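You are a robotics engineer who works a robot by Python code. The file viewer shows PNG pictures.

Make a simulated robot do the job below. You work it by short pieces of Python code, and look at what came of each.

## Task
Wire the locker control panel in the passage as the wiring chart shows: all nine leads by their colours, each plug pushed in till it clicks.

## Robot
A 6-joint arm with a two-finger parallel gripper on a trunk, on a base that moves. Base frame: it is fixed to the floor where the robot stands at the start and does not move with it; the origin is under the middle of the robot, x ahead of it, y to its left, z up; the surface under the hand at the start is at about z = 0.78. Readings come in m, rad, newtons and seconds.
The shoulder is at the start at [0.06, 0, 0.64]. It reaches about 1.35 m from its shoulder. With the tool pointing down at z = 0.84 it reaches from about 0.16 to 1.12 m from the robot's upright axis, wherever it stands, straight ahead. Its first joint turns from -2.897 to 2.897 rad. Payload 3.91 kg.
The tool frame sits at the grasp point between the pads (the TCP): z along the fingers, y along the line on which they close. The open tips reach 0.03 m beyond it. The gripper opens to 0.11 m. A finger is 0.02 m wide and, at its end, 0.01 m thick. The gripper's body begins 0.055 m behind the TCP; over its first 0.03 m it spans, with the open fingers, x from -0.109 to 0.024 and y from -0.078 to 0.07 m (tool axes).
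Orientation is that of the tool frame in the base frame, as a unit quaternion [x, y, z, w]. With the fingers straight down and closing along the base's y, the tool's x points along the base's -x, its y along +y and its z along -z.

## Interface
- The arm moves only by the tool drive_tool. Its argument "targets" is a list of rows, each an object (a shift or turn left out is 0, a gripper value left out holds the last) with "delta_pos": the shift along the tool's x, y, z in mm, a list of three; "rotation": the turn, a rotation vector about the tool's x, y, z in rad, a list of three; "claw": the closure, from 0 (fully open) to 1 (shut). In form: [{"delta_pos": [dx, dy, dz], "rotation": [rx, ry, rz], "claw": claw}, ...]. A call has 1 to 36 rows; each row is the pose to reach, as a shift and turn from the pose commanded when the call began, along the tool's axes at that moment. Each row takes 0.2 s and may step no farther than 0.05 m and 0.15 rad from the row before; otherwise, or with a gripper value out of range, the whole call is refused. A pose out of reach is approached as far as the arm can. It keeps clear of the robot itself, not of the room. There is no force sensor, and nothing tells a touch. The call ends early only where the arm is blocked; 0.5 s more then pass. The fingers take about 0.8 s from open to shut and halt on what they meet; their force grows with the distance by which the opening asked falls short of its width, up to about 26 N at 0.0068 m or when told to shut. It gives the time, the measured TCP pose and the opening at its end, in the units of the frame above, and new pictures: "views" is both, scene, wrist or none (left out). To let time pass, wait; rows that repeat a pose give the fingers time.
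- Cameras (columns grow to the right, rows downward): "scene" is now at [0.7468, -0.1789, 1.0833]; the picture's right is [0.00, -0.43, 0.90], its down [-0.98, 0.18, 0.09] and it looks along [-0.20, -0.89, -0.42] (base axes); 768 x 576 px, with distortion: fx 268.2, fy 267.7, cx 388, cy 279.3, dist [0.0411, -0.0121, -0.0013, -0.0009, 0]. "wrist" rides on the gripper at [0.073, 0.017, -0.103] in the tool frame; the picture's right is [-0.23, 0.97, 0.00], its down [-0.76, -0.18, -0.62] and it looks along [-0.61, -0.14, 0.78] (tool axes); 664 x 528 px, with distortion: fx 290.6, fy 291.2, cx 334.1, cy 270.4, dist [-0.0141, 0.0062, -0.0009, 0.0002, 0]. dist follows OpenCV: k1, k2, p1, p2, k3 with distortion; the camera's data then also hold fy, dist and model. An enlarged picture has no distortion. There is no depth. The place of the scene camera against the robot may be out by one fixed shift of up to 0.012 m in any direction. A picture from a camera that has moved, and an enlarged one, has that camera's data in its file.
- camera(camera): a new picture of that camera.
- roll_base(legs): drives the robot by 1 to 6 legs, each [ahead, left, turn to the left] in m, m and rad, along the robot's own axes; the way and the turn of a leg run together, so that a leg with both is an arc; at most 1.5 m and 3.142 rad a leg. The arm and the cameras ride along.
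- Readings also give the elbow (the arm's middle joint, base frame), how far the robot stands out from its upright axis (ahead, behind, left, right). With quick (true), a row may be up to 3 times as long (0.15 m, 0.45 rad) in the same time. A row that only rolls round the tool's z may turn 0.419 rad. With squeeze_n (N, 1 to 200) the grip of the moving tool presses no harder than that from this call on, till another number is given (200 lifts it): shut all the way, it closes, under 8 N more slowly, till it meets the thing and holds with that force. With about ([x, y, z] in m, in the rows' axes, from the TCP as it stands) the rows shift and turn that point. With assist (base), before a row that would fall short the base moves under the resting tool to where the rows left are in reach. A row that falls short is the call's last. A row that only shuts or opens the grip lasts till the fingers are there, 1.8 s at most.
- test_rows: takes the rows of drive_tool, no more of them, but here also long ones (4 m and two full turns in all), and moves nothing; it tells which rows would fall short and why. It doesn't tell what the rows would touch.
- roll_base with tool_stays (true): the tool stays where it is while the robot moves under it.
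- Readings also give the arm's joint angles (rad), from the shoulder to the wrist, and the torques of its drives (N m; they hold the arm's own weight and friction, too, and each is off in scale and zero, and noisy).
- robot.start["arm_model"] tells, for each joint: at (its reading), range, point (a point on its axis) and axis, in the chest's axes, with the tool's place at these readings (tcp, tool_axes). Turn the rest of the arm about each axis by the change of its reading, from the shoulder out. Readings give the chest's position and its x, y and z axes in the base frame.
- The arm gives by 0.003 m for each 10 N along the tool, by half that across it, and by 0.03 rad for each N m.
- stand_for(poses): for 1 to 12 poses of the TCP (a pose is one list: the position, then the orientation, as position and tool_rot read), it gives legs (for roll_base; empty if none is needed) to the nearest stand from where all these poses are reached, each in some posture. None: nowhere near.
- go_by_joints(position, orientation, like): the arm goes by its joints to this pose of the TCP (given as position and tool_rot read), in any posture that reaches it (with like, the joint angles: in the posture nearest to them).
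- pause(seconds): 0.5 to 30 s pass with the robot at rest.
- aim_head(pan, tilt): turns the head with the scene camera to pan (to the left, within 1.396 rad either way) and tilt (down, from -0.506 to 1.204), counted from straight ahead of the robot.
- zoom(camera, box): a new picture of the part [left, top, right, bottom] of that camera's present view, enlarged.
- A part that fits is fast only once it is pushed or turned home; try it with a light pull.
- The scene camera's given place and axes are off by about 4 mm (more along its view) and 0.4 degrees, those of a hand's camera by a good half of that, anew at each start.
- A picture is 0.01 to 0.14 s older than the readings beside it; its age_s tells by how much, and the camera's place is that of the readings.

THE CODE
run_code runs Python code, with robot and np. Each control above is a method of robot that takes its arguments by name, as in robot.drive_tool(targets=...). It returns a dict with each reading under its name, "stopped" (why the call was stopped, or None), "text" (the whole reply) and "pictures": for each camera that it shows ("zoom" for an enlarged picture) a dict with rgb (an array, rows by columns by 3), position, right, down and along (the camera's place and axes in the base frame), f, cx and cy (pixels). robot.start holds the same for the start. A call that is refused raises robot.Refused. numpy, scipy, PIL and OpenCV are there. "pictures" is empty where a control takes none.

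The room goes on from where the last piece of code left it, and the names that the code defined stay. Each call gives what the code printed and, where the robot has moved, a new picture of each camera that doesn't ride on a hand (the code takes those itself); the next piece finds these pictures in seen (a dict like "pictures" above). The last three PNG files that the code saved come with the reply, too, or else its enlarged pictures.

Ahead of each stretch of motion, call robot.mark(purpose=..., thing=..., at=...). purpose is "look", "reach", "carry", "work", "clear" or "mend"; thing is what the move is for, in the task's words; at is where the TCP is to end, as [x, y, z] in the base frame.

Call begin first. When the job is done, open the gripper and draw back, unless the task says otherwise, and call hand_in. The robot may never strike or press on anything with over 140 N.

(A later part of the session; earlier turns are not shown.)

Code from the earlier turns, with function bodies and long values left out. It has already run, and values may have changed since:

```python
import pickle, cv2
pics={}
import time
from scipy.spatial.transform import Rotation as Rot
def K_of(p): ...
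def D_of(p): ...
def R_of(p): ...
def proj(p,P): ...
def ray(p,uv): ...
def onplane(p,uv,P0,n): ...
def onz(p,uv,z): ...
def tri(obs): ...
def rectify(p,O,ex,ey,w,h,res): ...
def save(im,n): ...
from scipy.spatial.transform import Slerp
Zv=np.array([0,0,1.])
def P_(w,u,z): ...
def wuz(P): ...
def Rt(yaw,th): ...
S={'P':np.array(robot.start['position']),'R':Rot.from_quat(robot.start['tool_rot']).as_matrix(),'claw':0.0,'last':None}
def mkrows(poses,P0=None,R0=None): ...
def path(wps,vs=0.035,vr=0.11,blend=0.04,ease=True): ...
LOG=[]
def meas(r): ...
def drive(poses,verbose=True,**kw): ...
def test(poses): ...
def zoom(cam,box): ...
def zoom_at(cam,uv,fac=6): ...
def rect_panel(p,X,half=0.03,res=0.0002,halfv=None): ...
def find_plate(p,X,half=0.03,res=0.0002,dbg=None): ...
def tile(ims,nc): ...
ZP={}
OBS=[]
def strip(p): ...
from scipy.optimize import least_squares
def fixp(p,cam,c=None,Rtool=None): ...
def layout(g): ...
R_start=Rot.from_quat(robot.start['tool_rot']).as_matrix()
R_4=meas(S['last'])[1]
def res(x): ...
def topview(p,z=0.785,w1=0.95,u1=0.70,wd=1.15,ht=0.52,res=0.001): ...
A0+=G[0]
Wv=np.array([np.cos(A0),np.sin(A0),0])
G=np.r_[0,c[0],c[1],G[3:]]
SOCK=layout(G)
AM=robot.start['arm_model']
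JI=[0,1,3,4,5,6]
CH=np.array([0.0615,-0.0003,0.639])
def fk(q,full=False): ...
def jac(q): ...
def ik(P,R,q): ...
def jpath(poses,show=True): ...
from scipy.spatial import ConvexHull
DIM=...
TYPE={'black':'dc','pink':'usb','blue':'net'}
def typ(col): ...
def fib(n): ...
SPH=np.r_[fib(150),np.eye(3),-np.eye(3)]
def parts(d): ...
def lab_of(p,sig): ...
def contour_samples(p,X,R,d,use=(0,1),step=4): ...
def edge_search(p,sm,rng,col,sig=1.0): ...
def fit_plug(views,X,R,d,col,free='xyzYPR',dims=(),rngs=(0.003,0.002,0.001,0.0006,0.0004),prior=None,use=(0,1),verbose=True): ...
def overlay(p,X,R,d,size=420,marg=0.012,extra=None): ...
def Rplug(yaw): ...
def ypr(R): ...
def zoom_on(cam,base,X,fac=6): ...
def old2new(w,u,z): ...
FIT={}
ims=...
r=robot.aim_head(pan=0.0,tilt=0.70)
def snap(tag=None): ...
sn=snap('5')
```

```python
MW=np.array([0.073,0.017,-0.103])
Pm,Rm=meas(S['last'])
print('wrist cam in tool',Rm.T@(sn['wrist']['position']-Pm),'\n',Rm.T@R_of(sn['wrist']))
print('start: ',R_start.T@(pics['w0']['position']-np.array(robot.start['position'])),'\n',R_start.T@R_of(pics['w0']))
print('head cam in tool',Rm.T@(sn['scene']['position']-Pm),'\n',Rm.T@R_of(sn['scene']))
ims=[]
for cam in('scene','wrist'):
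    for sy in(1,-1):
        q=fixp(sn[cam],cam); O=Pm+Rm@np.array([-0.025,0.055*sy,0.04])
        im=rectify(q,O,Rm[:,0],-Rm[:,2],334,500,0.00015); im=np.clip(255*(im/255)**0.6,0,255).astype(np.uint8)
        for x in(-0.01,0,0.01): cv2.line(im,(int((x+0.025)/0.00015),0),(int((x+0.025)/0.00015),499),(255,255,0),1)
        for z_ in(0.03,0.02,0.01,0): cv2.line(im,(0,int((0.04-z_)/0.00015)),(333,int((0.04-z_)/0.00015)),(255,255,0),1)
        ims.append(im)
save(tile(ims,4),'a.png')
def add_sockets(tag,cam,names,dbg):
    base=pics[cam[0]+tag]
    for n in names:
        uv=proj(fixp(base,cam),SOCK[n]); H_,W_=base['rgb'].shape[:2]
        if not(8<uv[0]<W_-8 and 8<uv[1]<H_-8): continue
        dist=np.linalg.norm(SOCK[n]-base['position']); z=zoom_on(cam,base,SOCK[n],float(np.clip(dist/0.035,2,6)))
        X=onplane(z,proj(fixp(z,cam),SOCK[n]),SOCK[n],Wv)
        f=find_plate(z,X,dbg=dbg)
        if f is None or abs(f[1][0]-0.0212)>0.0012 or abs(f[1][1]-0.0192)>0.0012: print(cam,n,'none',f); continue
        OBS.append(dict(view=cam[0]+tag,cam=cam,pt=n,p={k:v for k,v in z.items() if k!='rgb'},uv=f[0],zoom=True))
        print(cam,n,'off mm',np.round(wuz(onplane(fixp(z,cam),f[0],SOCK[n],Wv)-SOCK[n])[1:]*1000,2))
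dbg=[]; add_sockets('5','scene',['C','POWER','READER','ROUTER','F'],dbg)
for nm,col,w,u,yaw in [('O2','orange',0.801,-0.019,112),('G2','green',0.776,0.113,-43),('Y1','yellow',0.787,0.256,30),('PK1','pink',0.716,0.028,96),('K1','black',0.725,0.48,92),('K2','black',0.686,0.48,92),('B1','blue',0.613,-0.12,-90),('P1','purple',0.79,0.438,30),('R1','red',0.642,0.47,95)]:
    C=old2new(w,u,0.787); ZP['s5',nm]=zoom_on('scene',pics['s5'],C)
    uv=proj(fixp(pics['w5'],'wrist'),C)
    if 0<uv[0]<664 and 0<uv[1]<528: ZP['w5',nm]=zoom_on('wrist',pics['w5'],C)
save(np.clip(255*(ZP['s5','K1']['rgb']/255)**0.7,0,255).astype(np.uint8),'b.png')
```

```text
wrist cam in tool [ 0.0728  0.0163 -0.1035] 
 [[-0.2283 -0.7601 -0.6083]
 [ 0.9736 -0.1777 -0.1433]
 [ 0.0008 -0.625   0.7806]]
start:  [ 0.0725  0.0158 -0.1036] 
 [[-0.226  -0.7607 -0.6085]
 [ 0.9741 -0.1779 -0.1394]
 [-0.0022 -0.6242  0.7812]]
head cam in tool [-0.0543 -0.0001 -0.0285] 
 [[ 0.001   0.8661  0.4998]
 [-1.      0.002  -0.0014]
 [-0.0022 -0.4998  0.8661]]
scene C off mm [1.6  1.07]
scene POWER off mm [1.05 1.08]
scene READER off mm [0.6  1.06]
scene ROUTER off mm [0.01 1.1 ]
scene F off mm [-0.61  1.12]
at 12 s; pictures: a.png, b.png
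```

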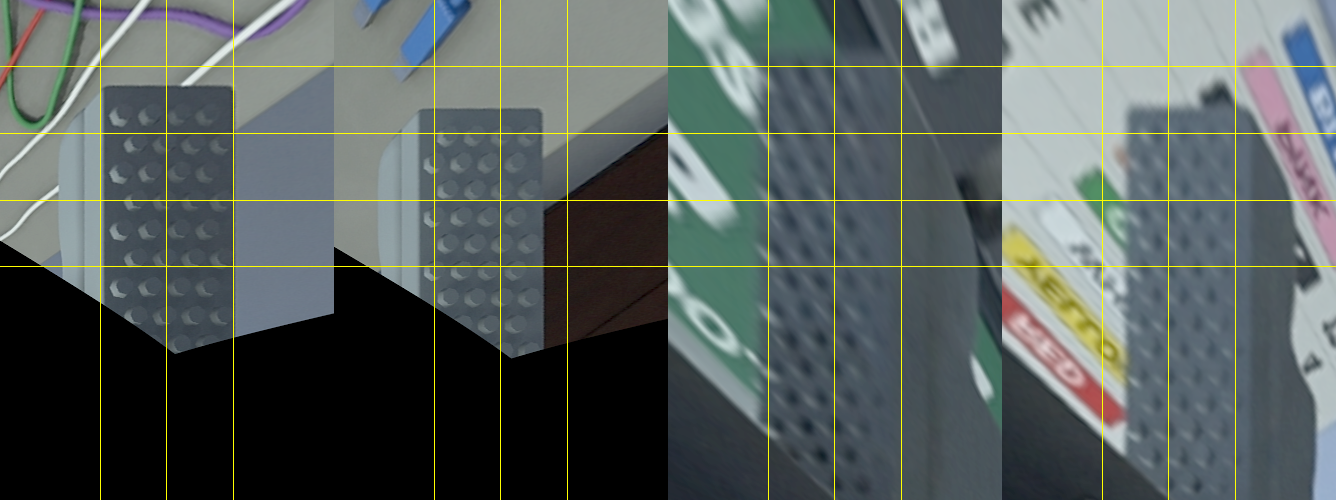

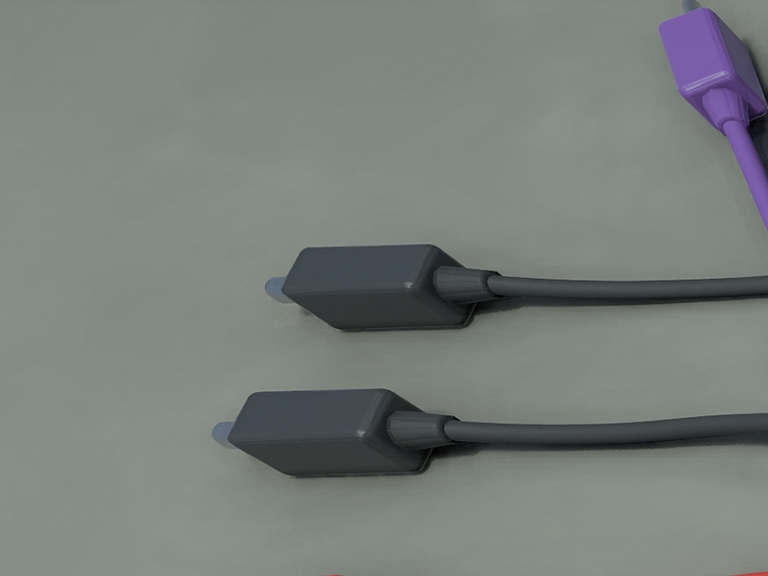

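```python
DIM['jack'].update(L=0.027,W=0.0116,H=0.0116,pl=0.0138,pw=0.0035)
DIM['usb'].update(L=0.0275,W=0.0165,H=0.0116,pl=0.009,pw=0.012,ph=0.0045)
DIM['dc'].update(L=0.027,W=0.012,H=0.012)
ZT=0.7815; TH=47
def claw_for(wd): return 1-wd/0.11
def grasp_pose(X,Rp,back=0.018,zc=None,th=None):
    th=TH if th is None else th
    yaw=ypr(Rp)[0]; R=Rt(yaw,th); ax=Rplug(yaw)[:,0]
    c=X-ax*back; c[2]=(ZT+0.001) if zc is None else zc
    return c-R@np.array([0.01,0,0.03]),R
d=DIM['dc']; Rp=Rplug(92); X=old2new(0.725,0.48,0.7875)+Rp[:,0]*0.0135
vs=[fixp(ZP['s5','K1'],'scene'),fixp(ZP['s4','K1'],'scene'),fixp(pics['s3'],'scene'),fixp(pics['s2'],'scene')]
X,Rp,_=fit_plug(vs,X,Rp,d,'black','xyY',rngs=(0.005,0.004,0.003,0.002,0.001),use=(0,))
print(wuz(X),ypr(Rp)); save(tile([overlay(v,X,Rp,d,300) for v in vs],4),'a.png')
CUR=dict(col='black',X=X,R=Rp)
Pg,Rg=grasp_pose(X,Rp); Ph=Pg+np.array([0,0,0.04])
mid=(S['P']+Ph)/2+np.array([0,0,0.03])
pp=path([(mid,Slerp([0,1],Rot.from_matrix([S['R'],Rg]))(0.55).as_matrix(),0.45),(Ph,Rg,claw_for(0.028))],vs=0.04,vr=0.12,blend=0.1); jpath(pp); print(test(pp))
robot.mark(purpose='reach',thing='black lead, first plug',at=Pg.tolist())
r=drive(pp); print(r['head pan, tilt'])
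sn=snap('6'); save(sn['wrist']['rgb'],'w.png')
```

```text
med|e| mm [0.525, 0.251, 0.677, 0.38] n [146, 158, 51, 57] {}
[0.7229 0.494  0.7875] [93.26  0.    0.  ]
rows 15 end q [ 0.01  0.31  1.72  0.94  1.02 -1.71] margin [2.74 0.9  0.25 1.89 0.99 1.29] max step [0.02 0.08 0.08 0.25 0.08 0.3 ] min|q6| 0.39
every row is in reach
t 16.1 wuz [0.7235 0.4623 0.8521] err mm [-1.2  1.4  1.8] rot err [-0.0034 -0.0006  0.0041] width 0.0277 q [0.012, 0.298, 0.0, 1.721, 0.935, 1.025, -1.707]
[0.0, 0.524]
at 16 s; pictures: scene, a.png, w.png
```

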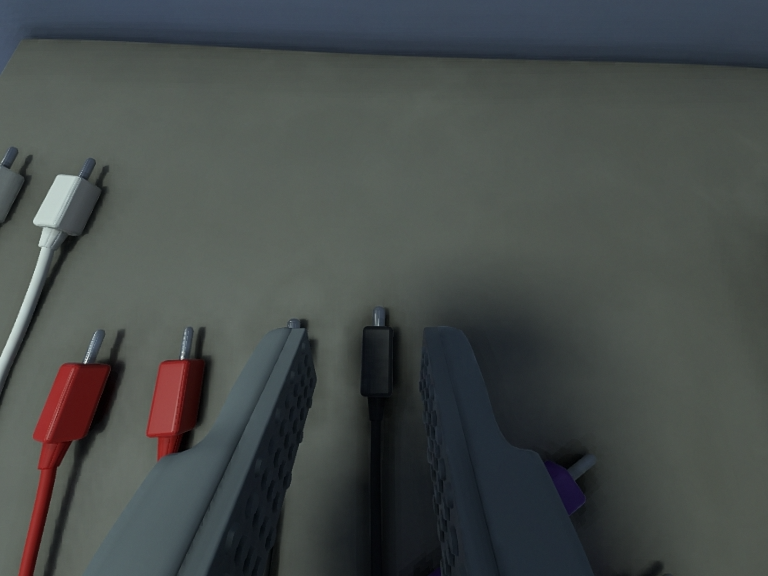

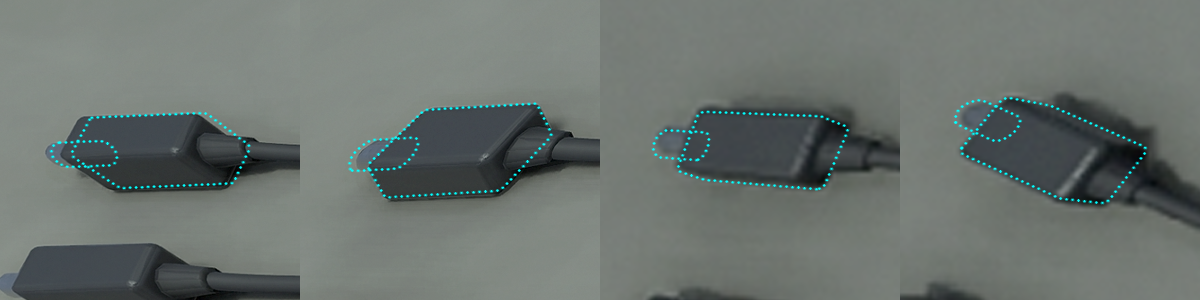

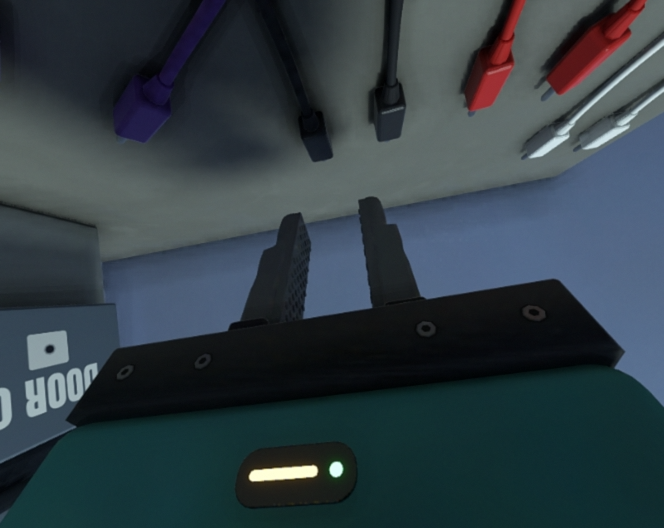

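```python
dbg=[]; add_sockets('6','wrist',['C'],dbg)
Pm,Rm=meas(S['last'])
print('wrist cam in tool',Rm.T@(sn['wrist']['position']-Pm),'\n',Rm.T@R_of(sn['wrist']))
print('head cam in tool',Rm.T@(sn['scene']['position']-Pm),'\n',Rm.T@R_of(sn['scene']))
for t in '56':
    Rw=R_of(pics['w'+t]); print(Rw.T@(pics['s'+t]['position']-pics['w'+t]['position']),Rot.from_matrix(Rw.T@R_of(pics['s'+t])).as_rotvec())
def gam(im,g=0.6): return np.clip(255*(im/255)**g,0,255).astype(np.uint8)
def zoom_px(cam,uv,fac):
    z=zoom_at(cam,uv,fac); z['Rtool']=S['snap'][cam]['Rtool']; z['cam']=cam; return z
ZP['s6','tips']=zoom_px('scene',(370,360),3.5); ZP['w6','tips']=zoom_px('wrist',(335,200),4)
for nm,uv,f in [('K1',(378,360),4),('R1',(178,390),4),('R2',(75,395),4),('W1',(70,200),4)]: ZP['s6',nm]=zoom_px('scene',uv,f)
for nm,uv,f in [('K1',(315,135),6),('K2',(390,110),6),('R1',(488,80),5),('R2',(590,55),5),('W1',(550,140),6),('P1',(143,105),5)]: ZP['w6',nm]=zoom_px('wrist',uv,f)
save(gam(ZP['s6','tips']['rgb']),'a.png'); save(gam(ZP['w6','tips']['rgb']),'b.png')
```

```text
wrist C off mm [ 0.48 -0.03]
wrist cam in tool [ 0.0727  0.0165 -0.1042] 
 [[-0.2252 -0.7611 -0.6083]
 [ 0.9743 -0.1752 -0.1415]
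 [ 0.0011 -0.6245  0.781 ]]
head cam in tool [-0.0548  0.0003 -0.0289] 
 [[-0.0012  0.8665  0.4992]
 [-1.     -0.0004 -0.0017]
 [-0.0013 -0.4992  0.8665]]
[0.0131 0.0527 0.1382] [ 0.0235 -1.6424  2.4055]
[0.0129 0.0529 0.1386] [ 0.025  -1.6415  2.4074]
at 16 s; pictures: a.png, b.png
```

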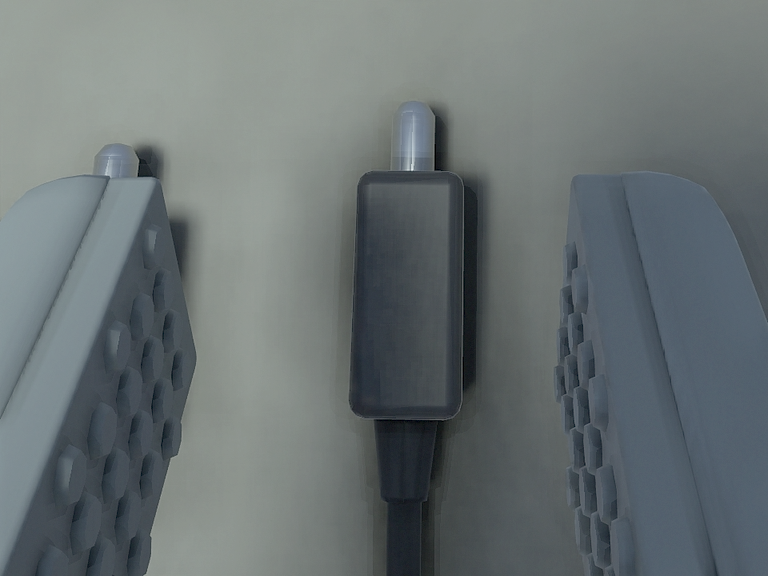

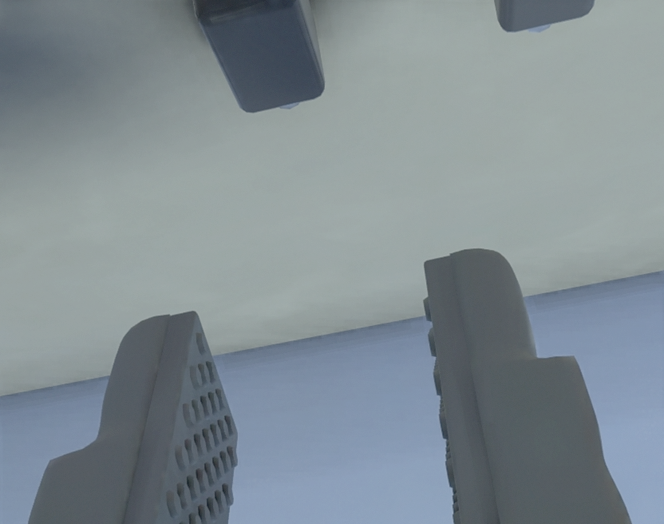

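```python
def toolpose_from(r,sn,nomW=None):
    "fuse the TCP reading and both cameras' reported poses"
    Pm,Rm=meas(r); Rs=[Rm]; Ps=[Pm]
    for cam in sn:
        t,Rc=NOMC[cam]; Rr=R_of(sn[cam])@Rc.T; Rs.append(Rr); Ps.append(sn[cam]['position']-Rr@t)
    return Ps,Rs
RD={'0':robot.start,'5':LOG[0],'6':LOG[1]}
RD['5']=dict(position=[0.4706,-0.0971,1.0005],tool_rot=[0.177,0.869,-0.093,0.452])
NOMC={}
for cam,tags in(('wrist','056'),('scene','56')):
    ts=[];rs=[]
    for t in tags:
        Pm,Rm=meas(RD[t]); p=pics[cam[0]+t]; ts.append(Rm.T@(p['position']-Pm)); rs.append(Rm.T@R_of(p))
    NOMC[cam]=(np.mean(ts,0),Rot.from_matrix(rs).mean().as_matrix())
TP={}
for t in '056':
    Ps,Rs=toolpose_from(RD[t],{c:pics[c[0]+t] for c in(('wrist','scene') if t!='0' else('wrist',))})
    Rb=Rot.from_matrix(Rs).mean(); TP[t]=(np.mean(Ps,0),Rb.as_matrix())
    print(t,np.round((np.array(Ps)-TP[t][0])*1000,2).tolist(),np.round((Rot.from_matrix(Rs)*Rb.inv()).as_rotvec()*1000,1).tolist())
RIG={}
for cam in NOMC:
    q=fixp(pics[cam[0]+'5'],cam); P5,R5=TP['5']; RIG[cam]=(R5.T@(q['position']-P5),R5.T@R_of(q))
RIG['scene']=(RIG['scene'][0]+[0,-0.002,0],RIG['scene'][1])
print(RIG['scene'][0],RIG['wrist'][0])
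def place(p,cam,T=None,rig=None):
    "camera dict posed by the rig; T=None gives the tool frame"
    t,Rc=(RIG if rig is None else rig)[cam]; q=p.copy()
    if T is not None: t,Rc=T[0]+T[1]@t,T[1]@Rc
    q['position']=t; q['right'],q['down'],q['along']=Rc.T
    return q
PL={'O2':('orange',0.801,-0.019,112),'G2':('green',0.776,0.113,-47),'Y1':('yellow',0.787,0.256,36),'PK1':('pink',0.716,0.028,99),'K1':('black',0.725,0.48,93),'K2':('black',0.686,0.48,92),'B1':('blue',0.613,-0.12,-90),'P1':('purple',0.79,0.438,30),'R1':('red',0.642,0.47,95),'R2':('red',0.602,0.467,92),'W1':('white',0.565,0.553,90)}
ZP['s5','K2']=ZP['s5','K1']
PV={}; ims=[]
for nm,(col,w,u,yaw) in PL.items():
    d=DIM[typ(col)]; R0=Rplug(yaw); X0=old2new(w,u,0.7875)+R0[:,0]*d['L']/2
    for v in('s5','w5','s6','w6'):
        if (v,nm) not in ZP: continue
        cam='scene' if v[0]=='s' else 'wrist'; q=place(ZP[v,nm],cam,TP[v[1]])
        uv=proj(q,X0)
        if not(0<uv[0]<q['rgb'].shape[1] and 0<uv[1]<q['rgb'].shape[0]): continue
        try: X,R,_=fit_plug([q],X0,R0,d,col,'xyzY',rngs=(0.005,0.004,0.003,0.002,0.0015,0.001,0.0006),use=(0,),prior=[.004,.004,.003,1,1,.1],verbose=False)
        except Exception as e: print(nm,v,e); continue
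        PV[nm,v]=(X,R); im=overlay(q,X,R,d,220,0.005); cv2.putText(im,nm+' '+v,(3,14),0,0.5,(255,255,255)); ims.append(im)
save(tile(ims,6),'a.png')
```

```text
0 [[-0.08, 0.06, 0.09], [0.08, -0.06, -0.09]] [[-1.1, 0.0, -0.3], [1.1, -0.0, 0.3]]
5 [[-0.0, 0.11, 0.19], [0.04, -0.07, -0.06], [-0.04, -0.04, -0.12]] [[-0.5, 0.2, 1.0], [0.2, -0.5, -0.9], [0.3, 0.3, -0.0]]
6 [[0.17, 0.04, -0.19], [-0.2, -0.16, 0.08], [0.03, 0.12, 0.12]] [[0.2, 0.7, -0.4], [-0.7, -0.8, -0.3], [0.4, 0.1, 0.7]]
[-0.0551 -0.003  -0.0251] [ 0.073   0.0162 -0.1043]
at 16 s; pictures: a.png
```

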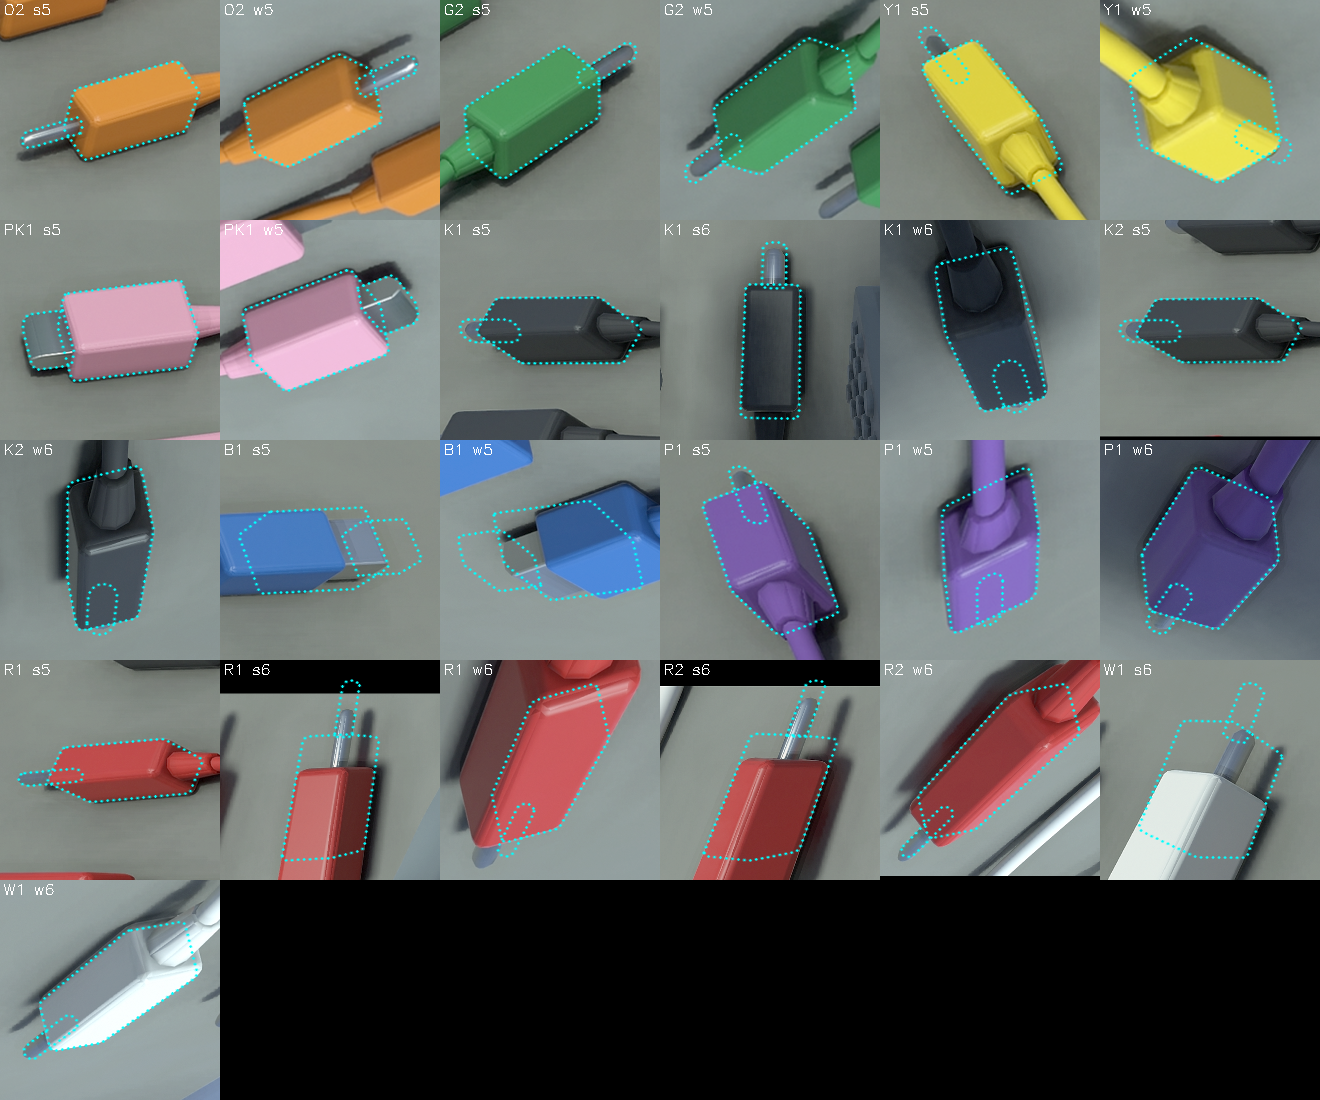

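```python
def coarse(p,X,R,d,col,rng=0.010,yaws=(-8,-4,0,4,8),normal=Zv):
    ppm=p['f']/((X-p['position'])@R_of(p)[:,2]); sig=float(np.clip(round(0.0005*ppm),1,6)); lab=lab_of(p,sig)
    wl=1.0 if col in('black','white') else 0.25; L_=lab*np.array([wl,1,1],np.float32)
    st=max(1.0,0.0005*ppm); g=np.arange(-rng*ppm,rng*ppm+.1,st); gx,gy=[a.ravel() for a in np.meshgrid(g,g)]; best=None
    for dy in yaws:
        R2=R@Rot.from_rotvec([0,0,np.radians(dy)]).as_matrix(); c=np.array([-d['L']/2,0,0]); X2=X+R@c-R2@c
        sm=contour_samples(p,X2,R2,d,(0,),step=max(1.5,0.001*ppm))
        if len(sm)<5: continue
        x=(sm[None,:,4]+gx[:,None]).astype(np.float32); y=(sm[None,:,5]+gy[:,None]).astype(np.float32); n=(sm[:,6:8]*sig*1.2).astype(np.float32)
        a=cv2.remap(L_,x+n[:,0],y+n[:,1],cv2.INTER_LINEAR,borderMode=cv2.BORDER_REPLICATE); b=cv2.remap(L_,x-n[:,0],y-n[:,1],cv2.INTER_LINEAR,borderMode=cv2.BORDER_REPLICATE)
        sc=np.sqrt(np.linalg.norm(a-b,axis=2)).mean(1)*(1-0.08*(gx**2+gy**2)/(rng*ppm)**2); j=sc.argmax()
        if best is None or sc[j]>best[0]: best=(sc[j],X2,R2,gx[j],gy[j])
    _,X2,R2,dx,dy=best; C=X2-R2[:,0]*d['L']/2
    return X2+onplane(p,proj(p,C)+[dx,dy],C,normal)-C,R2
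ims=[]; PV={}
DIM['net'].update(L=0.027,W=0.0165,H=0.013,pl=0.010,pw=0.012,ph=0.008)
for nm,(col,w,u,yaw) in PL.items():
    d=DIM[typ(col)]; R0=Rplug(yaw); X0=old2new(w,u,0.7875)+R0[:,0]*d['L']/2; first=True
    for v in('s5','s6','w5','w6'):
        if (v,nm) not in ZP: continue
        cam='scene' if v[0]=='s' else 'wrist'; q=place(ZP[v,nm],cam,TP[v[1]])
        uv=proj(q,X0)
        if not(0<uv[0]<q['rgb'].shape[1] and 0<uv[1]<q['rgb'].shape[0]): continue
        X,R=coarse(q,X0,R0,d,col,0.012 if first else 0.004,yaws=(-8,-4,0,4,8) if first else (0,))
        X,R,_=fit_plug([q],X,R,d,col,'xyzYPR',rngs=(0.002,0.0015,0.001,0.0006),use=(0,),prior=[.004,.004,.003,.03,.02,.1],verbose=False)
        if first: X0,R0=X+(onz(q,proj(q,X),0.7875)-X),Rplug(ypr(R)[0]); first=False
        PV[nm,v]=(X,R); im=overlay(q,X,R,d,220,0.005); cv2.putText(im,nm+' '+v,(3,14),0,0.5,(255,255,255)); ims.append(im)
save(tile(ims,6),'a.png')
```

```text
at 16 s; pictures: a.png
```

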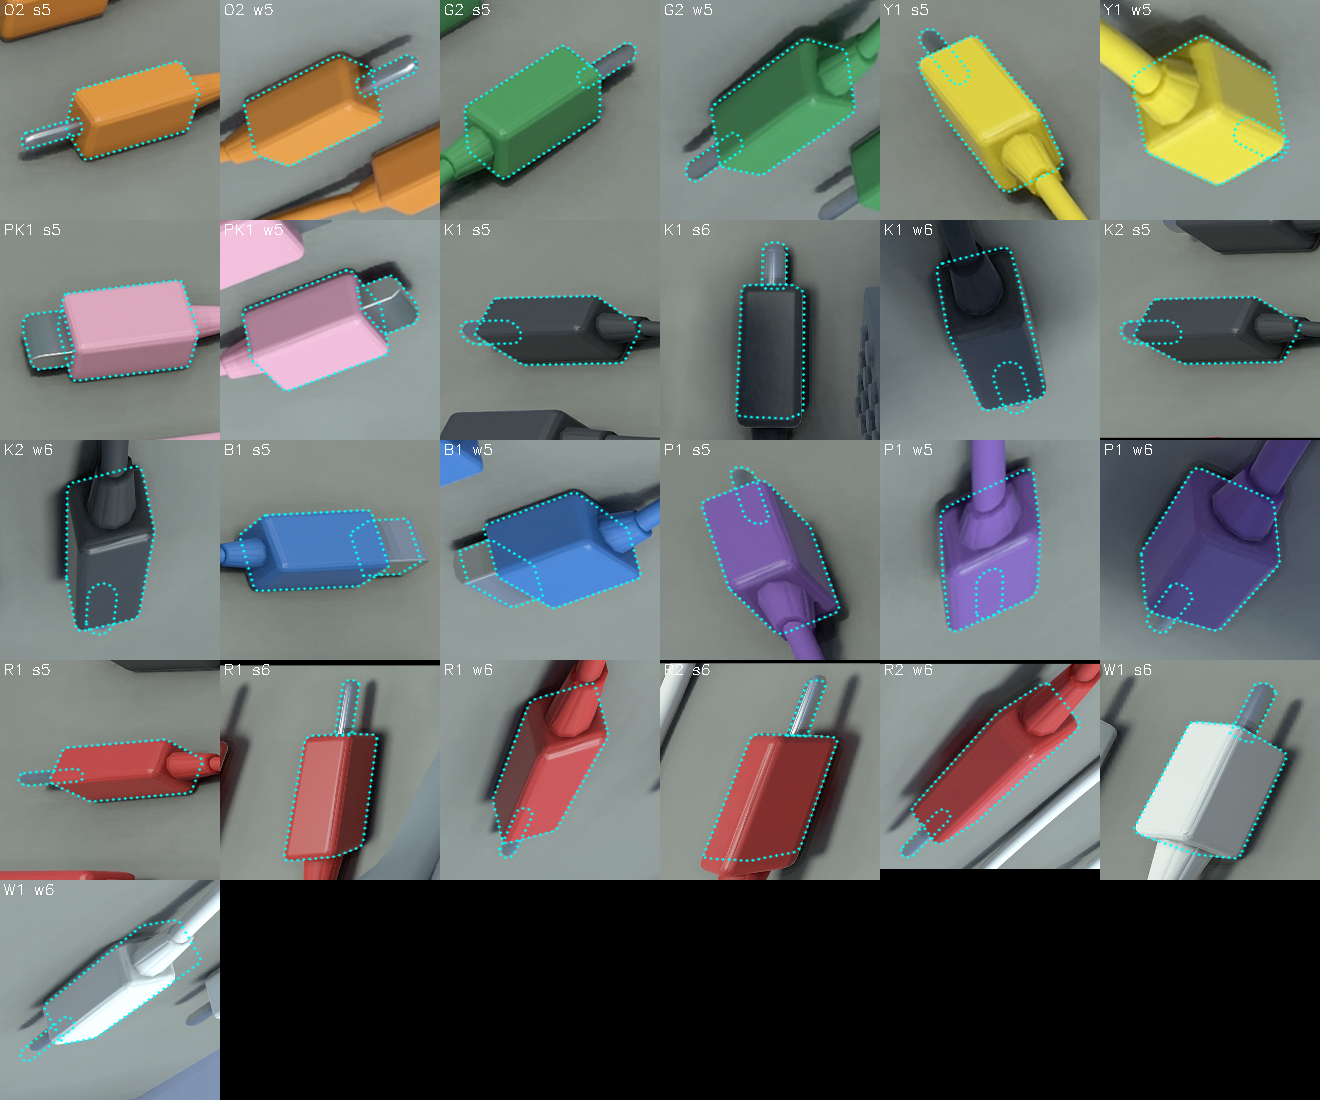

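```python
def collect(q,X,R,d,col,rg,use=(0,),step=0.0012):
    ppm=q['f']/((X-q['position'])@R_of(q)[:,2]); sm=contour_samples(q,X,R,d,use,step=max(1.5,step*ppm))
    off,st=edge_search(q,sm,max(2.0,rg*ppm),col,1.0 if ppm<6000 else 2.0)
    return dict(sm=sm,tgt=sm[:,4:6]+off[:,None]*sm[:,6:8],w=np.clip(st/np.percentile(st,60),0,1),ppm=ppm)
def edge_res(q,X,R,ps,e):
    sm=e['sm']; Q=np.zeros((len(sm),3))
    for k in(0,1):
        m=sm[:,0]==k; t=sm[m,3:4]; Q[m]=ps[k][sm[m,1].astype(int)]*(1-t)+ps[k][sm[m,2].astype(int)]*t
    return ((proj(q,X+Q@R.T)-e['tgt'])*sm[:,6:8]).sum(1)/e['ppm']
def lite(p): return {k:v for k,v in p.items() if k in('position','right','down','along','f','fy','cx','cy','dist')}
# fingertip corner picks: (picture, cam, width, sx, sy, uv, sigma px)
FO=[(lite(ZP['s6','tips']),'scene',0.0277,-1,1,(160.5,178),2),(lite(ZP['s6','tips']),'scene',0.0277,1,1,(197,357),2),(lite(ZP['s6','tips']),'scene',0.0277,-1,-1,(571.5,175),2),
    (lite(ZP['w6','tips']),'wrist',0.0277,1,-1,(196,310.5),2),(lite(ZP['w6','tips']),'wrist',0.0277,-1,-1,(238,432),4),(lite(ZP['w6','tips']),'wrist',0.0277,1,1,(423.5,261.5),2),
    (lite(pics['s5']),'scene',0.11,-1,1,(161.5,332.5),1.5),(lite(pics['s5']),'scene',0.11,1,1,(191.5,385),1.5),(lite(pics['s5']),'scene',0.11,-1,-1,(622,330),1.5),(lite(pics['s5']),'scene',0.11,1,-1,(592,383),1.5)]
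SO=[dict(o,tag={'4':'5'}.get(o['view'][1:],o['view'][1:])) for o in OBS if o['view'] in('w4','s5','w6')]
bad={('R2','s6'),('R2','w6'),('W1','w6'),('W1','s6')}
names=[n for n in PL if n not in('R2','W1')]; cols=sorted({PL[n][0] for n in names})
PP={n:(lambda X,R:(np.r_[X[:2],0.7875],Rplug(ypr(R)[0])))(*PV[n,'s5']) for n in names}
DC={c:dict(DIM[typ(c)]) for c in cols}
ED={}
for (nm,v),(X,R) in PV.items():
    if (nm,v) in bad: continue
    cam='scene' if v[0]=='s' else 'wrist'; ED[nm,v]=collect(place(ZP[v,nm],cam,TP[v[1]]),X,R,DC[PL[nm][0]],PL[nm][0],0.0008)
RIG0={c:(RIG[c][0].copy(),RIG[c][1].copy()) for c in RIG}; TP0=dict(TP)
def dT(T,v): return (T[0]+v[:3],Rot.from_rotvec(v[3:6]).as_matrix()@T[1])
def unpack(x):
    rig={'scene':dT(RIG0['scene'],x[0:6]),'wrist':dT(RIG0['wrist'],x[6:12])}
    tp={'5':dT(TP0['5'],x[12:18]),'6':dT(TP0['6'],x[18:24])}
    g=G+x[24:31]; fg=np.array([0.03,0.01,0.0005])+x[31:34]; zt=0.7815+x[34]; i=35; pp_={}; dc={}
    for n in names: pp_[n]=(PP[n][0]+x[i:i+3],PP[n][1]@Rot.from_rotvec(x[i+3:i+6]).as_matrix()); i+=6
    for c in cols:
        dc[c]=dict(DC[c]); 
        for k in'LWH': dc[c][k]+=x[i]; i+=1
    return rig,tp,g,fg,zt,pp_,dc
def bares(x,rep=False):
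    rig,tp,g,fg,zt,pp_,dc=unpack(x); L=layout(g); out=[]; ps={c:parts(dc[c]) for c in cols}
    for o in SO:
        q=place(lite(o['p']),o['cam'],tp[o['tag']],rig); out.append((proj(q,L[o['pt']])-o['uv'])/q['f']/0.0002)
    if rep: print('sock rms',np.sqrt(np.mean(np.concatenate(out)**2)))
    for p,cam,wd,sx,sy,uv,sg in FO:
        e=(proj(place(p,cam,None,rig),[sx*fg[1],sy*(wd/2+fg[2]),fg[0]])-uv); out.append(e/sg)
        if rep: print('finger',cam,wd,sx,sy,np.round(e,1))
    for (nm,v),e in ED.items():
        q=place(lite(ZP[v,nm]),'scene' if v[0]=='s' else 'wrist',tp[v[1]],rig); r_=edge_res(q,*pp_[nm],ps[PL[nm][0]],e)
        z=r_/0.00025; out.append(0.5*e['w']*np.sign(z)*np.sqrt(np.log1p(z*z)))
        if rep: print(nm,v,round(np.median(abs(r_))*1000,2),end='; ')
    out.append(x[0:6]/[.008,.008,.008,.01,.01,.01]); out.append(x[6:12]/[.003,.003,.003,.005,.005,.005])
    out.append(x[12:24]/([.0003]*3+[.001]*3)/1 if False else x[12:24]/np.array(([.0003]*3+[.001]*3)*2)); out.append(x[31:34]/[.002,.0007,.0007])
    for i,n in enumerate(names):
        X,R=pp_[n]; d=dc[PL[n][0]]; out.append(np.r_[x[38+6*i:40+6*i]/0.03,((X-R[:,0]*d['L']/2)[2]-d['H']/2-zt)/0.0004])
    out.append(x[35+6*len(names):]/0.0015)
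    return np.concatenate(out)
x=np.zeros(35+6*len(names)+3*len(cols)); t0=time.time()
for it,rg in enumerate([None,0.0008,0.0005]):
    if rg:
        rig,tp,g,fg,zt,pp_,dc=unpack(x)
        for (nm,v) in ED: ED[nm,v]=collect(place(ZP[v,nm],'scene' if v[0]=='s' else 'wrist',tp[v[1]],rig),*pp_[nm],dc[PL[nm][0]],PL[nm][0],rg)
    sol=least_squares(bares,x,x_scale=0.001,max_nfev=12); x=sol.x; print(it,sol.cost,time.time()-t0)
sd=np.sqrt(np.diag(np.linalg.inv(sol.jac.T@sol.jac))); bares(x,True); print()
rig,tp,g,fg,zt,pp_,dc=unpack(x)
print('rig',x[:12]*1000,'\n sd',sd[:12]*1000,'\n tp',x[12:24]*1000,'\n g',g,sd[24:31]*1000,'\n fg',fg,sd[31:34]*1000,'zt',zt,sd[34]*1000)
print(rig['scene'][0],rig['wrist'][0])
for c in cols: print(c,[round(dc[c][k]*1000,2) for k in'LWH'])
for n in names: print(n,wuz(pp_[n][0]),ypr(pp_[n][1]))
```

```text
0 682.108162184126 26.736497163772583
1 641.8459696284253 49.718629360198975
2 623.7597256006957 70.1569766998291
sock rms 2.1003391334048818
finger scene 0.0277 -1 1 [12.9 -0.6]
finger scene 0.0277 1 1 [11.9  2. ]
finger scene 0.0277 -1 -1 [23.1  4. ]
finger wrist 0.0277 1 -1 [ 6.8 -1.9]
finger wrist 0.0277 -1 -1 [ 4.7 -3.8]
finger wrist 0.0277 1 1 [ 3.  -1.4]
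finger scene 0.11 -1 1 [-21.9  -4.3]
finger scene 0.11 1 1 [-19.8  -4.5]
finger scene 0.11 -1 -1 [-19.4  -0.3]
finger scene 0.11 1 -1 [-16.9  -0.6]
O2 s5 0.04; O2 w5 0.11; G2 s5 0.07; G2 w5 0.36; Y1 s5 0.1; Y1 w5 0.32; PK1 s5 0.06; PK1 w5 0.11; K1 s5 0.07; K1 s6 0.3; K1 w6 0.34; K2 s5 0.23; K2 w6 0.13; B1 s5 0.11; B1 w5 0.13; P1 s5 0.24; P1 w5 0.14; P1 w6 0.12; R1 s5 0.1; R1 s6 0.19; R1 w6 0.15; 
rig [  1.5085  -2.1319   6.7886 -14.4915   1.5136  -2.2795   1.0122   0.7245   0.7658  -4.107    2.657    0.6005] 
 sd [0.1882 0.1079 0.9258 1.6755 1.2235 1.3872 0.214  0.3186 0.86   1.6224 1.0974 1.3721] 
 tp [ 0.2909  0.0944  0.2316 -3.2929  0.8139 -2.0321 -0.2908 -0.0942 -0.2317 -1.509  -1.8225  1.6872] 
 g [0.0042 0.8978 0.2433 0.8714 1.0356 0.9585 0.8543] [2.0793 0.4879 0.895  0.6965 0.6943 0.6947 0.7009] 
 fg [0.0326 0.0095 0.0009] [0.9065 0.1024 0.0907] zt 0.7776133932955641 0.7144644403397498
[-0.0536 -0.0051 -0.0183] [ 0.074   0.0169 -0.1035]
black [np.float64(28.37), np.float64(12.33), np.float64(13.53)]
blue [np.float64(27.61), np.float64(16.3), np.float64(11.55)]
green [np.float64(26.37), np.float64(9.57), np.float64(13.42)]
orange [np.float64(27.38), np.float64(11.45), np.float64(11.28)]
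pink [np.float64(27.57), np.float64(16.59), np.float64(11.46)]
purple [np.float64(26.53), np.float64(11.44), np.float64(11.97)]
red [np.float64(27.29), np.float64(11.64), np.float64(11.25)]
yellow [np.float64(25.7), np.float64(11.39), np.float64(11.85)]
O2 [0.798  0.0039 0.7831] [111.73  -0.21  -0.17]
G2 [0.785  0.1108 0.7842] [-46.67   1.69   0.3 ]
Y1 [0.7964 0.2669 0.7835] [38.74  0.79  0.79]
PK1 [0.7179 0.0509 0.7831] [99.6  -0.33 -0.77]
K1 [0.7221 0.4944 0.7842] [90.32  1.76 -1.  ]
K2 [0.6852 0.4882 0.7839] [92.2  -0.65 -0.88]
B1 [ 0.624  -0.1202  0.783 ] [-86.35  -0.32  -0.96]
P1 [0.7992 0.4444 0.7838] [32.71  0.58 -0.33]
R1 [0.6403 0.4791 0.7837] [96.48  0.71 -0.63]
at 16 s; pictures: none, as the robot has not moved
```

```python
RIG['s']=np.zeros(3)
def place(p,cam,T,rig=None,tool=False):
    "camera dict posed by the rig; tool=True gives it in the tool frame"
    rig=RIG if rig is None else rig; t,Rc=rig[cam]; q=p.copy()
    if cam=='scene': t=t+T[1].T@rig['s']
    if not tool: t,Rc=T[0]+T[1]@t,T[1]@Rc
    q['position']=t; q['right'],q['down'],q['along']=Rc.T
    return q
RIG0={c:(NOMC[c][0].copy(),NOMC[c][1].copy()) for c in NOMC}
FO=[f[:7]+('6' if f[2]<0.1 else '5',) for f in FO]
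_unpack=unpack
def unpack2(x):
    o=_unpack(x[:-3]); o[0]['s']=x[-3:]; return o
def bares(x,rep=False):
    rig,tp,g,fg,zt,pp_,dc=unpack2(x); L=layout(g); out=[]; ps={c:parts(dc[c]) for c in cols}
    for o in SO:
        q=place(lite(o['p']),o['cam'],tp[o['tag']],rig); out.append((proj(q,L[o['pt']])-o['uv'])/q['f']/0.0002)
    if rep: print('sock rms',np.sqrt(np.mean(np.concatenate(out)**2)))
    for p,cam,wd,sx,sy,uv,sg,tag in FO:
        e=(proj(place(p,cam,tp[tag],rig,True),[sx*fg[1],sy*(wd/2+fg[2]),fg[0]])-uv); out.append(e/sg)
        if rep: print('finger',cam,wd,sx,sy,np.round(e,1))
    for (nm,v),e in ED.items():
        q=place(lite(ZP[v,nm]),'scene' if v[0]=='s' else 'wrist',tp[v[1]],rig); r_=edge_res(q,*pp_[nm],ps[PL[nm][0]],e)
        z=r_/0.00025; out.append(0.5*e['w']*np.sign(z)*np.sqrt(np.log1p(z*z)))
        if rep: print(nm,v,round(np.median(abs(r_))*1000,2),end='; ')
    out.append(x[0:6]/[.005,.005,.005,.008,.008,.008]); out.append(x[6:12]/[.003,.003,.003,.005,.005,.005]); out.append(x[-3:]/0.006)
    out.append(x[12:24]/np.array(([.0003]*3+[.001]*3)*2)); out.append(x[31:34]/[.002,.0007,.0007])
    for i,n in enumerate(names):
        X,R=pp_[n]; d=dc[PL[n][0]]; out.append(np.r_[x[38+6*i:40+6*i]/0.03,((X-R[:,0]*d['L']/2)[2]-d['H']/2-zt)/0.0004])
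    out.append(x[35+6*len(names):-3]/0.001)
    return np.concatenate(out)
rigA={'scene':(np.array([-0.0551,-0.003,-0.0251]),RIG['scene'][1]),'wrist':RIG['wrist'],'s':np.zeros(3)}
for (nm,v),(X,R) in PV.items():
    if (nm,v) in bad: continue
    cam='scene' if v[0]=='s' else 'wrist'; ED[nm,v]=collect(place(ZP[v,nm],cam,TP[v[1]]),X,R,DC[PL[nm][0]],PL[nm][0],0.0008)
x=np.zeros(38+6*len(names)+3*len(cols)); t0=time.time()
for it,rg in enumerate([None,0.001,0.0005]):
    if rg:
        rig,tp,g,fg,zt,pp_,dc=unpack2(x)
        for (nm,v) in ED: ED[nm,v]=collect(place(ZP[v,nm],'scene' if v[0]=='s' else 'wrist',tp[v[1]],rig),*pp_[nm],dc[PL[nm][0]],PL[nm][0],rg)
    sol=least_squares(bares,x,x_scale=0.001,max_nfev=12); x=sol.x; print(it,sol.cost,time.time()-t0)
sd=np.sqrt(np.diag(np.linalg.inv(sol.jac.T@sol.jac))); bares(x,True); print()
rig,tp,g,fg,zt,pp_,dc=unpack2(x)
print('rig',x[:12]*1000,'\n sd',sd[:12]*1000,'\n s',x[-3:]*1000,sd[-3:]*1000,'\n tp',x[12:24]*1000,'\n g',g,sd[24:31]*1000,'\n fg',fg,sd[31:34]*1000,'zt',zt,sd[34]*1000)
for c in cols: print(c,[round(float(dc[c][k])*1000,2) for k in'LWH'])
for n in names: print(n,wuz(pp_[n][0]),ypr(pp_[n][1]))
ims=[]
for (nm,v) in ED:
    im=overlay(place(ZP[v,nm],'scene' if v[0]=='s' else 'wrist',tp[v[1]],rig),*pp_[nm],dc[PL[nm][0]],200,0.004); cv2.putText(im,nm+' '+v,(3,14),0,0.5,(255,255,255)); ims.append(im)
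save(tile(ims,7),'a.png')
```

```text
0 167.3040799670724 22.48577117919922
1 45.65204082754453 41.77148485183716
2 32.486675800680416 61.47813415527344
sock rms 0.40363549568564555
finger scene 0.0277 -1 1 [ 0.2 -0.7]
finger scene 0.0277 1 1 [0.6 0.4]
finger scene 0.0277 -1 -1 [0.9 0.1]
finger wrist 0.0277 1 -1 [ 0.5 -0.4]
finger wrist 0.0277 -1 -1 [-0.5  0. ]
finger wrist 0.0277 1 1 [-0.5  0.2]
finger scene 0.11 -1 1 [-0.5  0.4]
finger scene 0.11 1 1 [-1.1 -0.1]
finger scene 0.11 -1 -1 [-0.8  0.4]
finger scene 0.11 1 -1 [-0.3 -0.3]
O2 s5 0.03; O2 w5 0.05; G2 s5 0.07; G2 w5 0.22; Y1 s5 0.09; Y1 w5 0.15; PK1 s5 0.03; PK1 w5 0.04; K1 s5 0.14; K1 s6 0.12; K1 w6 0.1; K2 s5 0.13; K2 w6 0.19; B1 s5 0.07; B1 w5 0.07; P1 s5 0.05; P1 w5 0.08; P1 w6 0.05; R1 s5 0.03; R1 s6 0.06; R1 w6 0.07; 
rig [ 0.2452 -1.9938  2.5231  0.2256  8.0305  5.335   0.3     1.1054  0.0849  0.3753 -2.1633 -0.2951] 
 sd [2.9895 0.2919 2.5201 1.6799 1.2019 1.3735 0.2144 0.3058 0.8467 1.6011 1.0834 1.3522] 
 s [ 4.4392  0.9338 -2.6546] [0.187  0.3659 3.8378] 
 tp [ 0.0974  0.0372 -0.1544  0.0294 -0.0132 -0.2471 -0.0973 -0.0371  0.1542 -0.0741 -0.1123  0.1551] 
 g [0.0019 0.8976 0.2441 0.8732 1.0372 0.9602 0.8562] [2.0562 0.4776 0.8904 0.6841 0.6829 0.6831 0.6886] 
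 fg [0.0293 0.0095 0.0008] [0.8953 0.1033 0.0903] zt 0.7808755528843478 0.7027174223633116
black [27.44, 12.71, 12.69]
blue [26.56, 15.69, 13.01]
green [26.66, 11.18, 11.65]
orange [27.17, 11.33, 11.33]
pink [27.4, 16.39, 11.52]
purple [26.8, 11.51, 11.57]
red [27.41, 11.42, 11.29]
yellow [26.33, 11.48, 11.71]
O2 [0.7942 0.0059 0.7866] [111.24   0.03  -0.  ]
G2 [0.7836 0.1121 0.7865] [-46.86   1.95   0.3 ]
Y1 [0.7946 0.2678 0.7865] [37.26  1.44  0.16]
PK1 [0.7145 0.0535 0.7866] [99.13 -0.08 -0.26]
K1 [0.7227 0.4958 0.7866] [92.   -0.4   0.04]
K2 [0.6819 0.4803 0.7874] [89.4   0.42 -0.82]
B1 [ 0.619  -0.1152  0.7875] [-86.52   0.26  -0.22]
P1 [0.798  0.444  0.7863] [32.97  1.55 -0.37]
R1 [0.6413 0.4778 0.7864] [95.95  0.16 -0.21]
at 16 s; pictures: a.png
```

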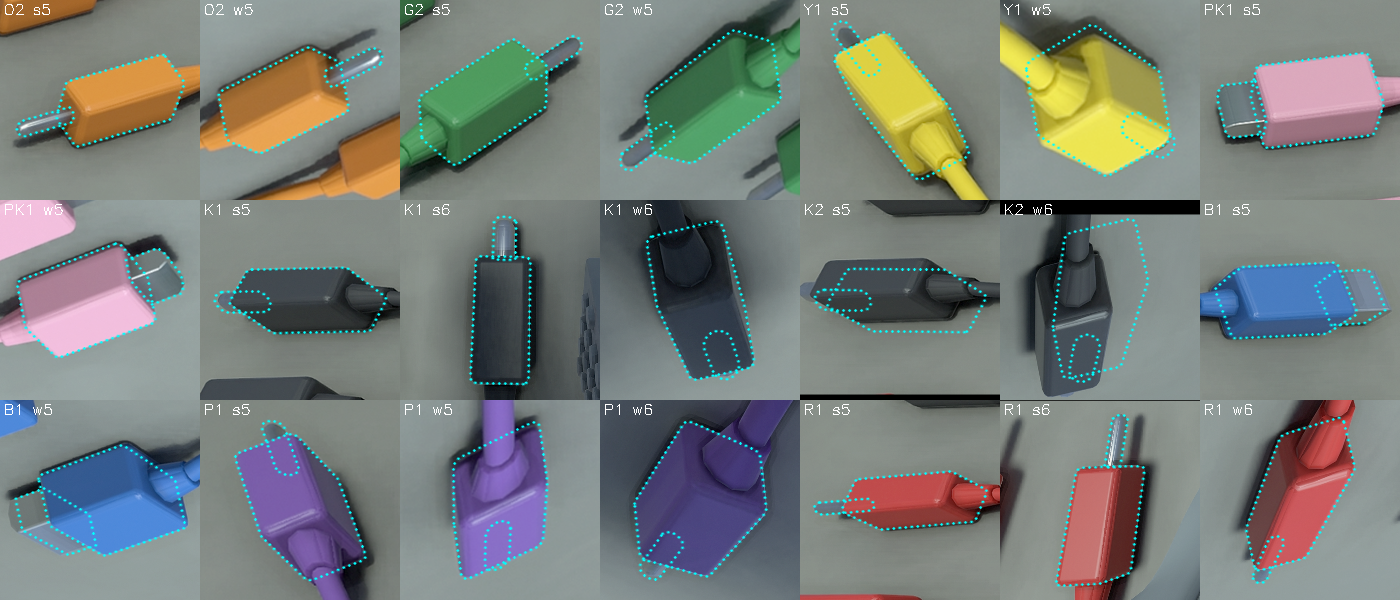

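```python
for k in list(ED):
    if k[0] in('K2','G2','Y1'): del ED[k]
for i,c in enumerate(cols):
    j=35+6*len(names)+3*i; x[j:j+3]=0
    DC[c].update(L=0.0274,W=0.0164 if c in('pink','blue') else 0.0115,H=0.0115)
for it,rg in enumerate([0.0012,0.0006,0.0004]):
    rig,tp,g,fg,zt,pp_,dc=unpack2(x)
    for (nm,v) in ED: ED[nm,v]=collect(place(ZP[v,nm],'scene' if v[0]=='s' else 'wrist',tp[v[1]],rig),*pp_[nm],dc[PL[nm][0]],PL[nm][0],rg)
    sol=least_squares(bares,x,x_scale=0.001,max_nfev=10); x=sol.x; print(it,sol.cost)
bares(x,True); print(); XBA=x.copy()
rig,tp,g,fg,zt,pp_,dc=unpack2(x)
print('rig',x[:12]*1000,'\n s',x[-3:]*1000,'\n g',g,'\n fg',fg,'zt',zt)
for c in cols: print(c,[round(float(dc[c][k])*1000,2) for k in'LWH'])
for n in names: print(n,wuz(pp_[n][0]),ypr(pp_[n][1]))
RIG=rig; TP.update(tp); SOCK=layout(g); G=g.copy(); FG=fg.copy(); ZT=zt
ims=[]
for nm,t,dm in [('K1','dc',('pl','pw')),('R1','jack',('pl','pw')),('O2','jack',('pl','pw')),('PK1','usb',('pl','pw','ph')),('B1','net',('pl','pw','ph'))]:
    col=PL[nm][0]; vs=[place(ZP[v,nm],'scene' if v[0]=='s' else 'wrist',TP[v[1]]) for (n_,v) in ED if n_==nm]
    X,R,d=fit_plug(vs,*pp_[nm],dc[col],col,'xyzYPR',dims=dm,rngs=(0.0012,0.0008,0.0005,0.0003)); print(nm,wuz(X),ypr(R))
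    ims+=[overlay(v,X,R,d,330,0.003) for v in vs]
save(tile(ims,4),'a.png')
```

```text
0 26.08079178971781
1 22.544730534136388
2 21.877551313497086
sock rms 0.39626732191075675
finger scene 0.0277 -1 1 [ 0.2 -0.8]
finger scene 0.0277 1 1 [0.6 0.5]
finger scene 0.0277 -1 -1 [1.  0.1]
finger wrist 0.0277 1 -1 [ 0.4 -0.3]
finger wrist 0.0277 -1 -1 [-0.6  0.1]
finger wrist 0.0277 1 1 [-0.6  0.3]
finger scene 0.11 -1 1 [-0.5  0.4]
finger scene 0.11 1 1 [-1.1 -0.1]
finger scene 0.11 -1 -1 [-0.9  0.4]
finger scene 0.11 1 -1 [-0.4 -0.3]
O2 s5 0.02; O2 w5 0.06; PK1 s5 0.02; PK1 w5 0.08; K1 s5 0.15; K1 s6 0.11; K1 w6 0.09; B1 s5 0.04; B1 w5 0.06; P1 s5 0.06; P1 w5 0.1; P1 w6 0.06; R1 s5 0.04; R1 s6 0.04; R1 w6 0.05; 
rig [ 0.2299 -2.0012  2.5271  0.2118  8.1061  5.2704  0.3111  1.1175  0.0714  0.4079 -2.1406 -0.337 ] 
 s [ 4.4273  0.9319 -2.6501] 
 g [0.0018 0.8976 0.2441 0.8732 1.0372 0.9602 0.8562] 
 fg [0.0293 0.0095 0.0008] zt 0.7806546684170663
black [27.4, 12.71, 12.77]
blue [27.27, 15.58, 13.18]
green [27.4, 11.5, 11.5]
orange [27.31, 11.28, 11.38]
pink [27.48, 16.3, 11.64]
purple [26.94, 11.5, 11.61]
red [27.48, 11.4, 11.35]
yellow [27.4, 11.5, 11.5]
O2 [0.7942 0.0059 0.7866] [111.52  -0.25   0.07]
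G2 [  542.5526 -1262.7239     0.7864] [-39.95  -0.    -0.  ]
Y1 [-8424.4687 -3577.7996     0.7864] [108.11   0.    -0.  ]
PK1 [0.7146 0.0536 0.7865] [99.16 -0.16 -0.23]
K1 [0.7227 0.4958 0.7866] [92.13 -0.42 -0.06]
K2 [   75.1725 -1534.2407     0.787 ] [-1.9  0.   0. ]
B1 [ 0.6189 -0.1149  0.7875] [-86.88  -0.25  -0.19]
P1 [0.7981 0.4441 0.7862] [33.05  1.64 -0.4 ]
R1 [0.6413 0.4778 0.7863] [95.94  0.2  -0.23]
  med|e| mm [0.119, 0.031, 0.08] n [174, 164, 129] {'pl': np.float64(9.16), 'pw': np.float64(5.09)}
K1 [0.7228 0.4959 0.7865] [92.31 -0.81 -2.29]
  med|e| mm [0.032, 0.051, 0.04] n [175, 196, 146] {'pl': np.float64(14.2), 'pw': np.float64(2.59)}
R1 [0.6413 0.4778 0.7863] [95.86  0.27 -0.79]
  med|e| mm [0.042, 0.042] n [149, 139] {'pl': np.float64(13.55), 'pw': np.float64(2.13)}
O2 [0.794  0.0059 0.7866] [111.9   -0.12   0.88]
  med|e| mm [0.034, 0.046] n [161, 157] {'pl': np.float64(9.09), 'pw': np.float64(12.11), 'ph': np.float64(4.31)}
PK1 [0.7147 0.0536 0.7864] [99.09  0.07 -0.84]
  med|e| mm [0.042, 0.064] n [206, 213] {'pl': np.float64(11.46), 'pw': np.float64(11.24), 'ph': np.float64(8.91)}
B1 [ 0.6189 -0.1148  0.7876] [-86.99  -0.19  -0.47]
at 16 s; pictures: a.png
```

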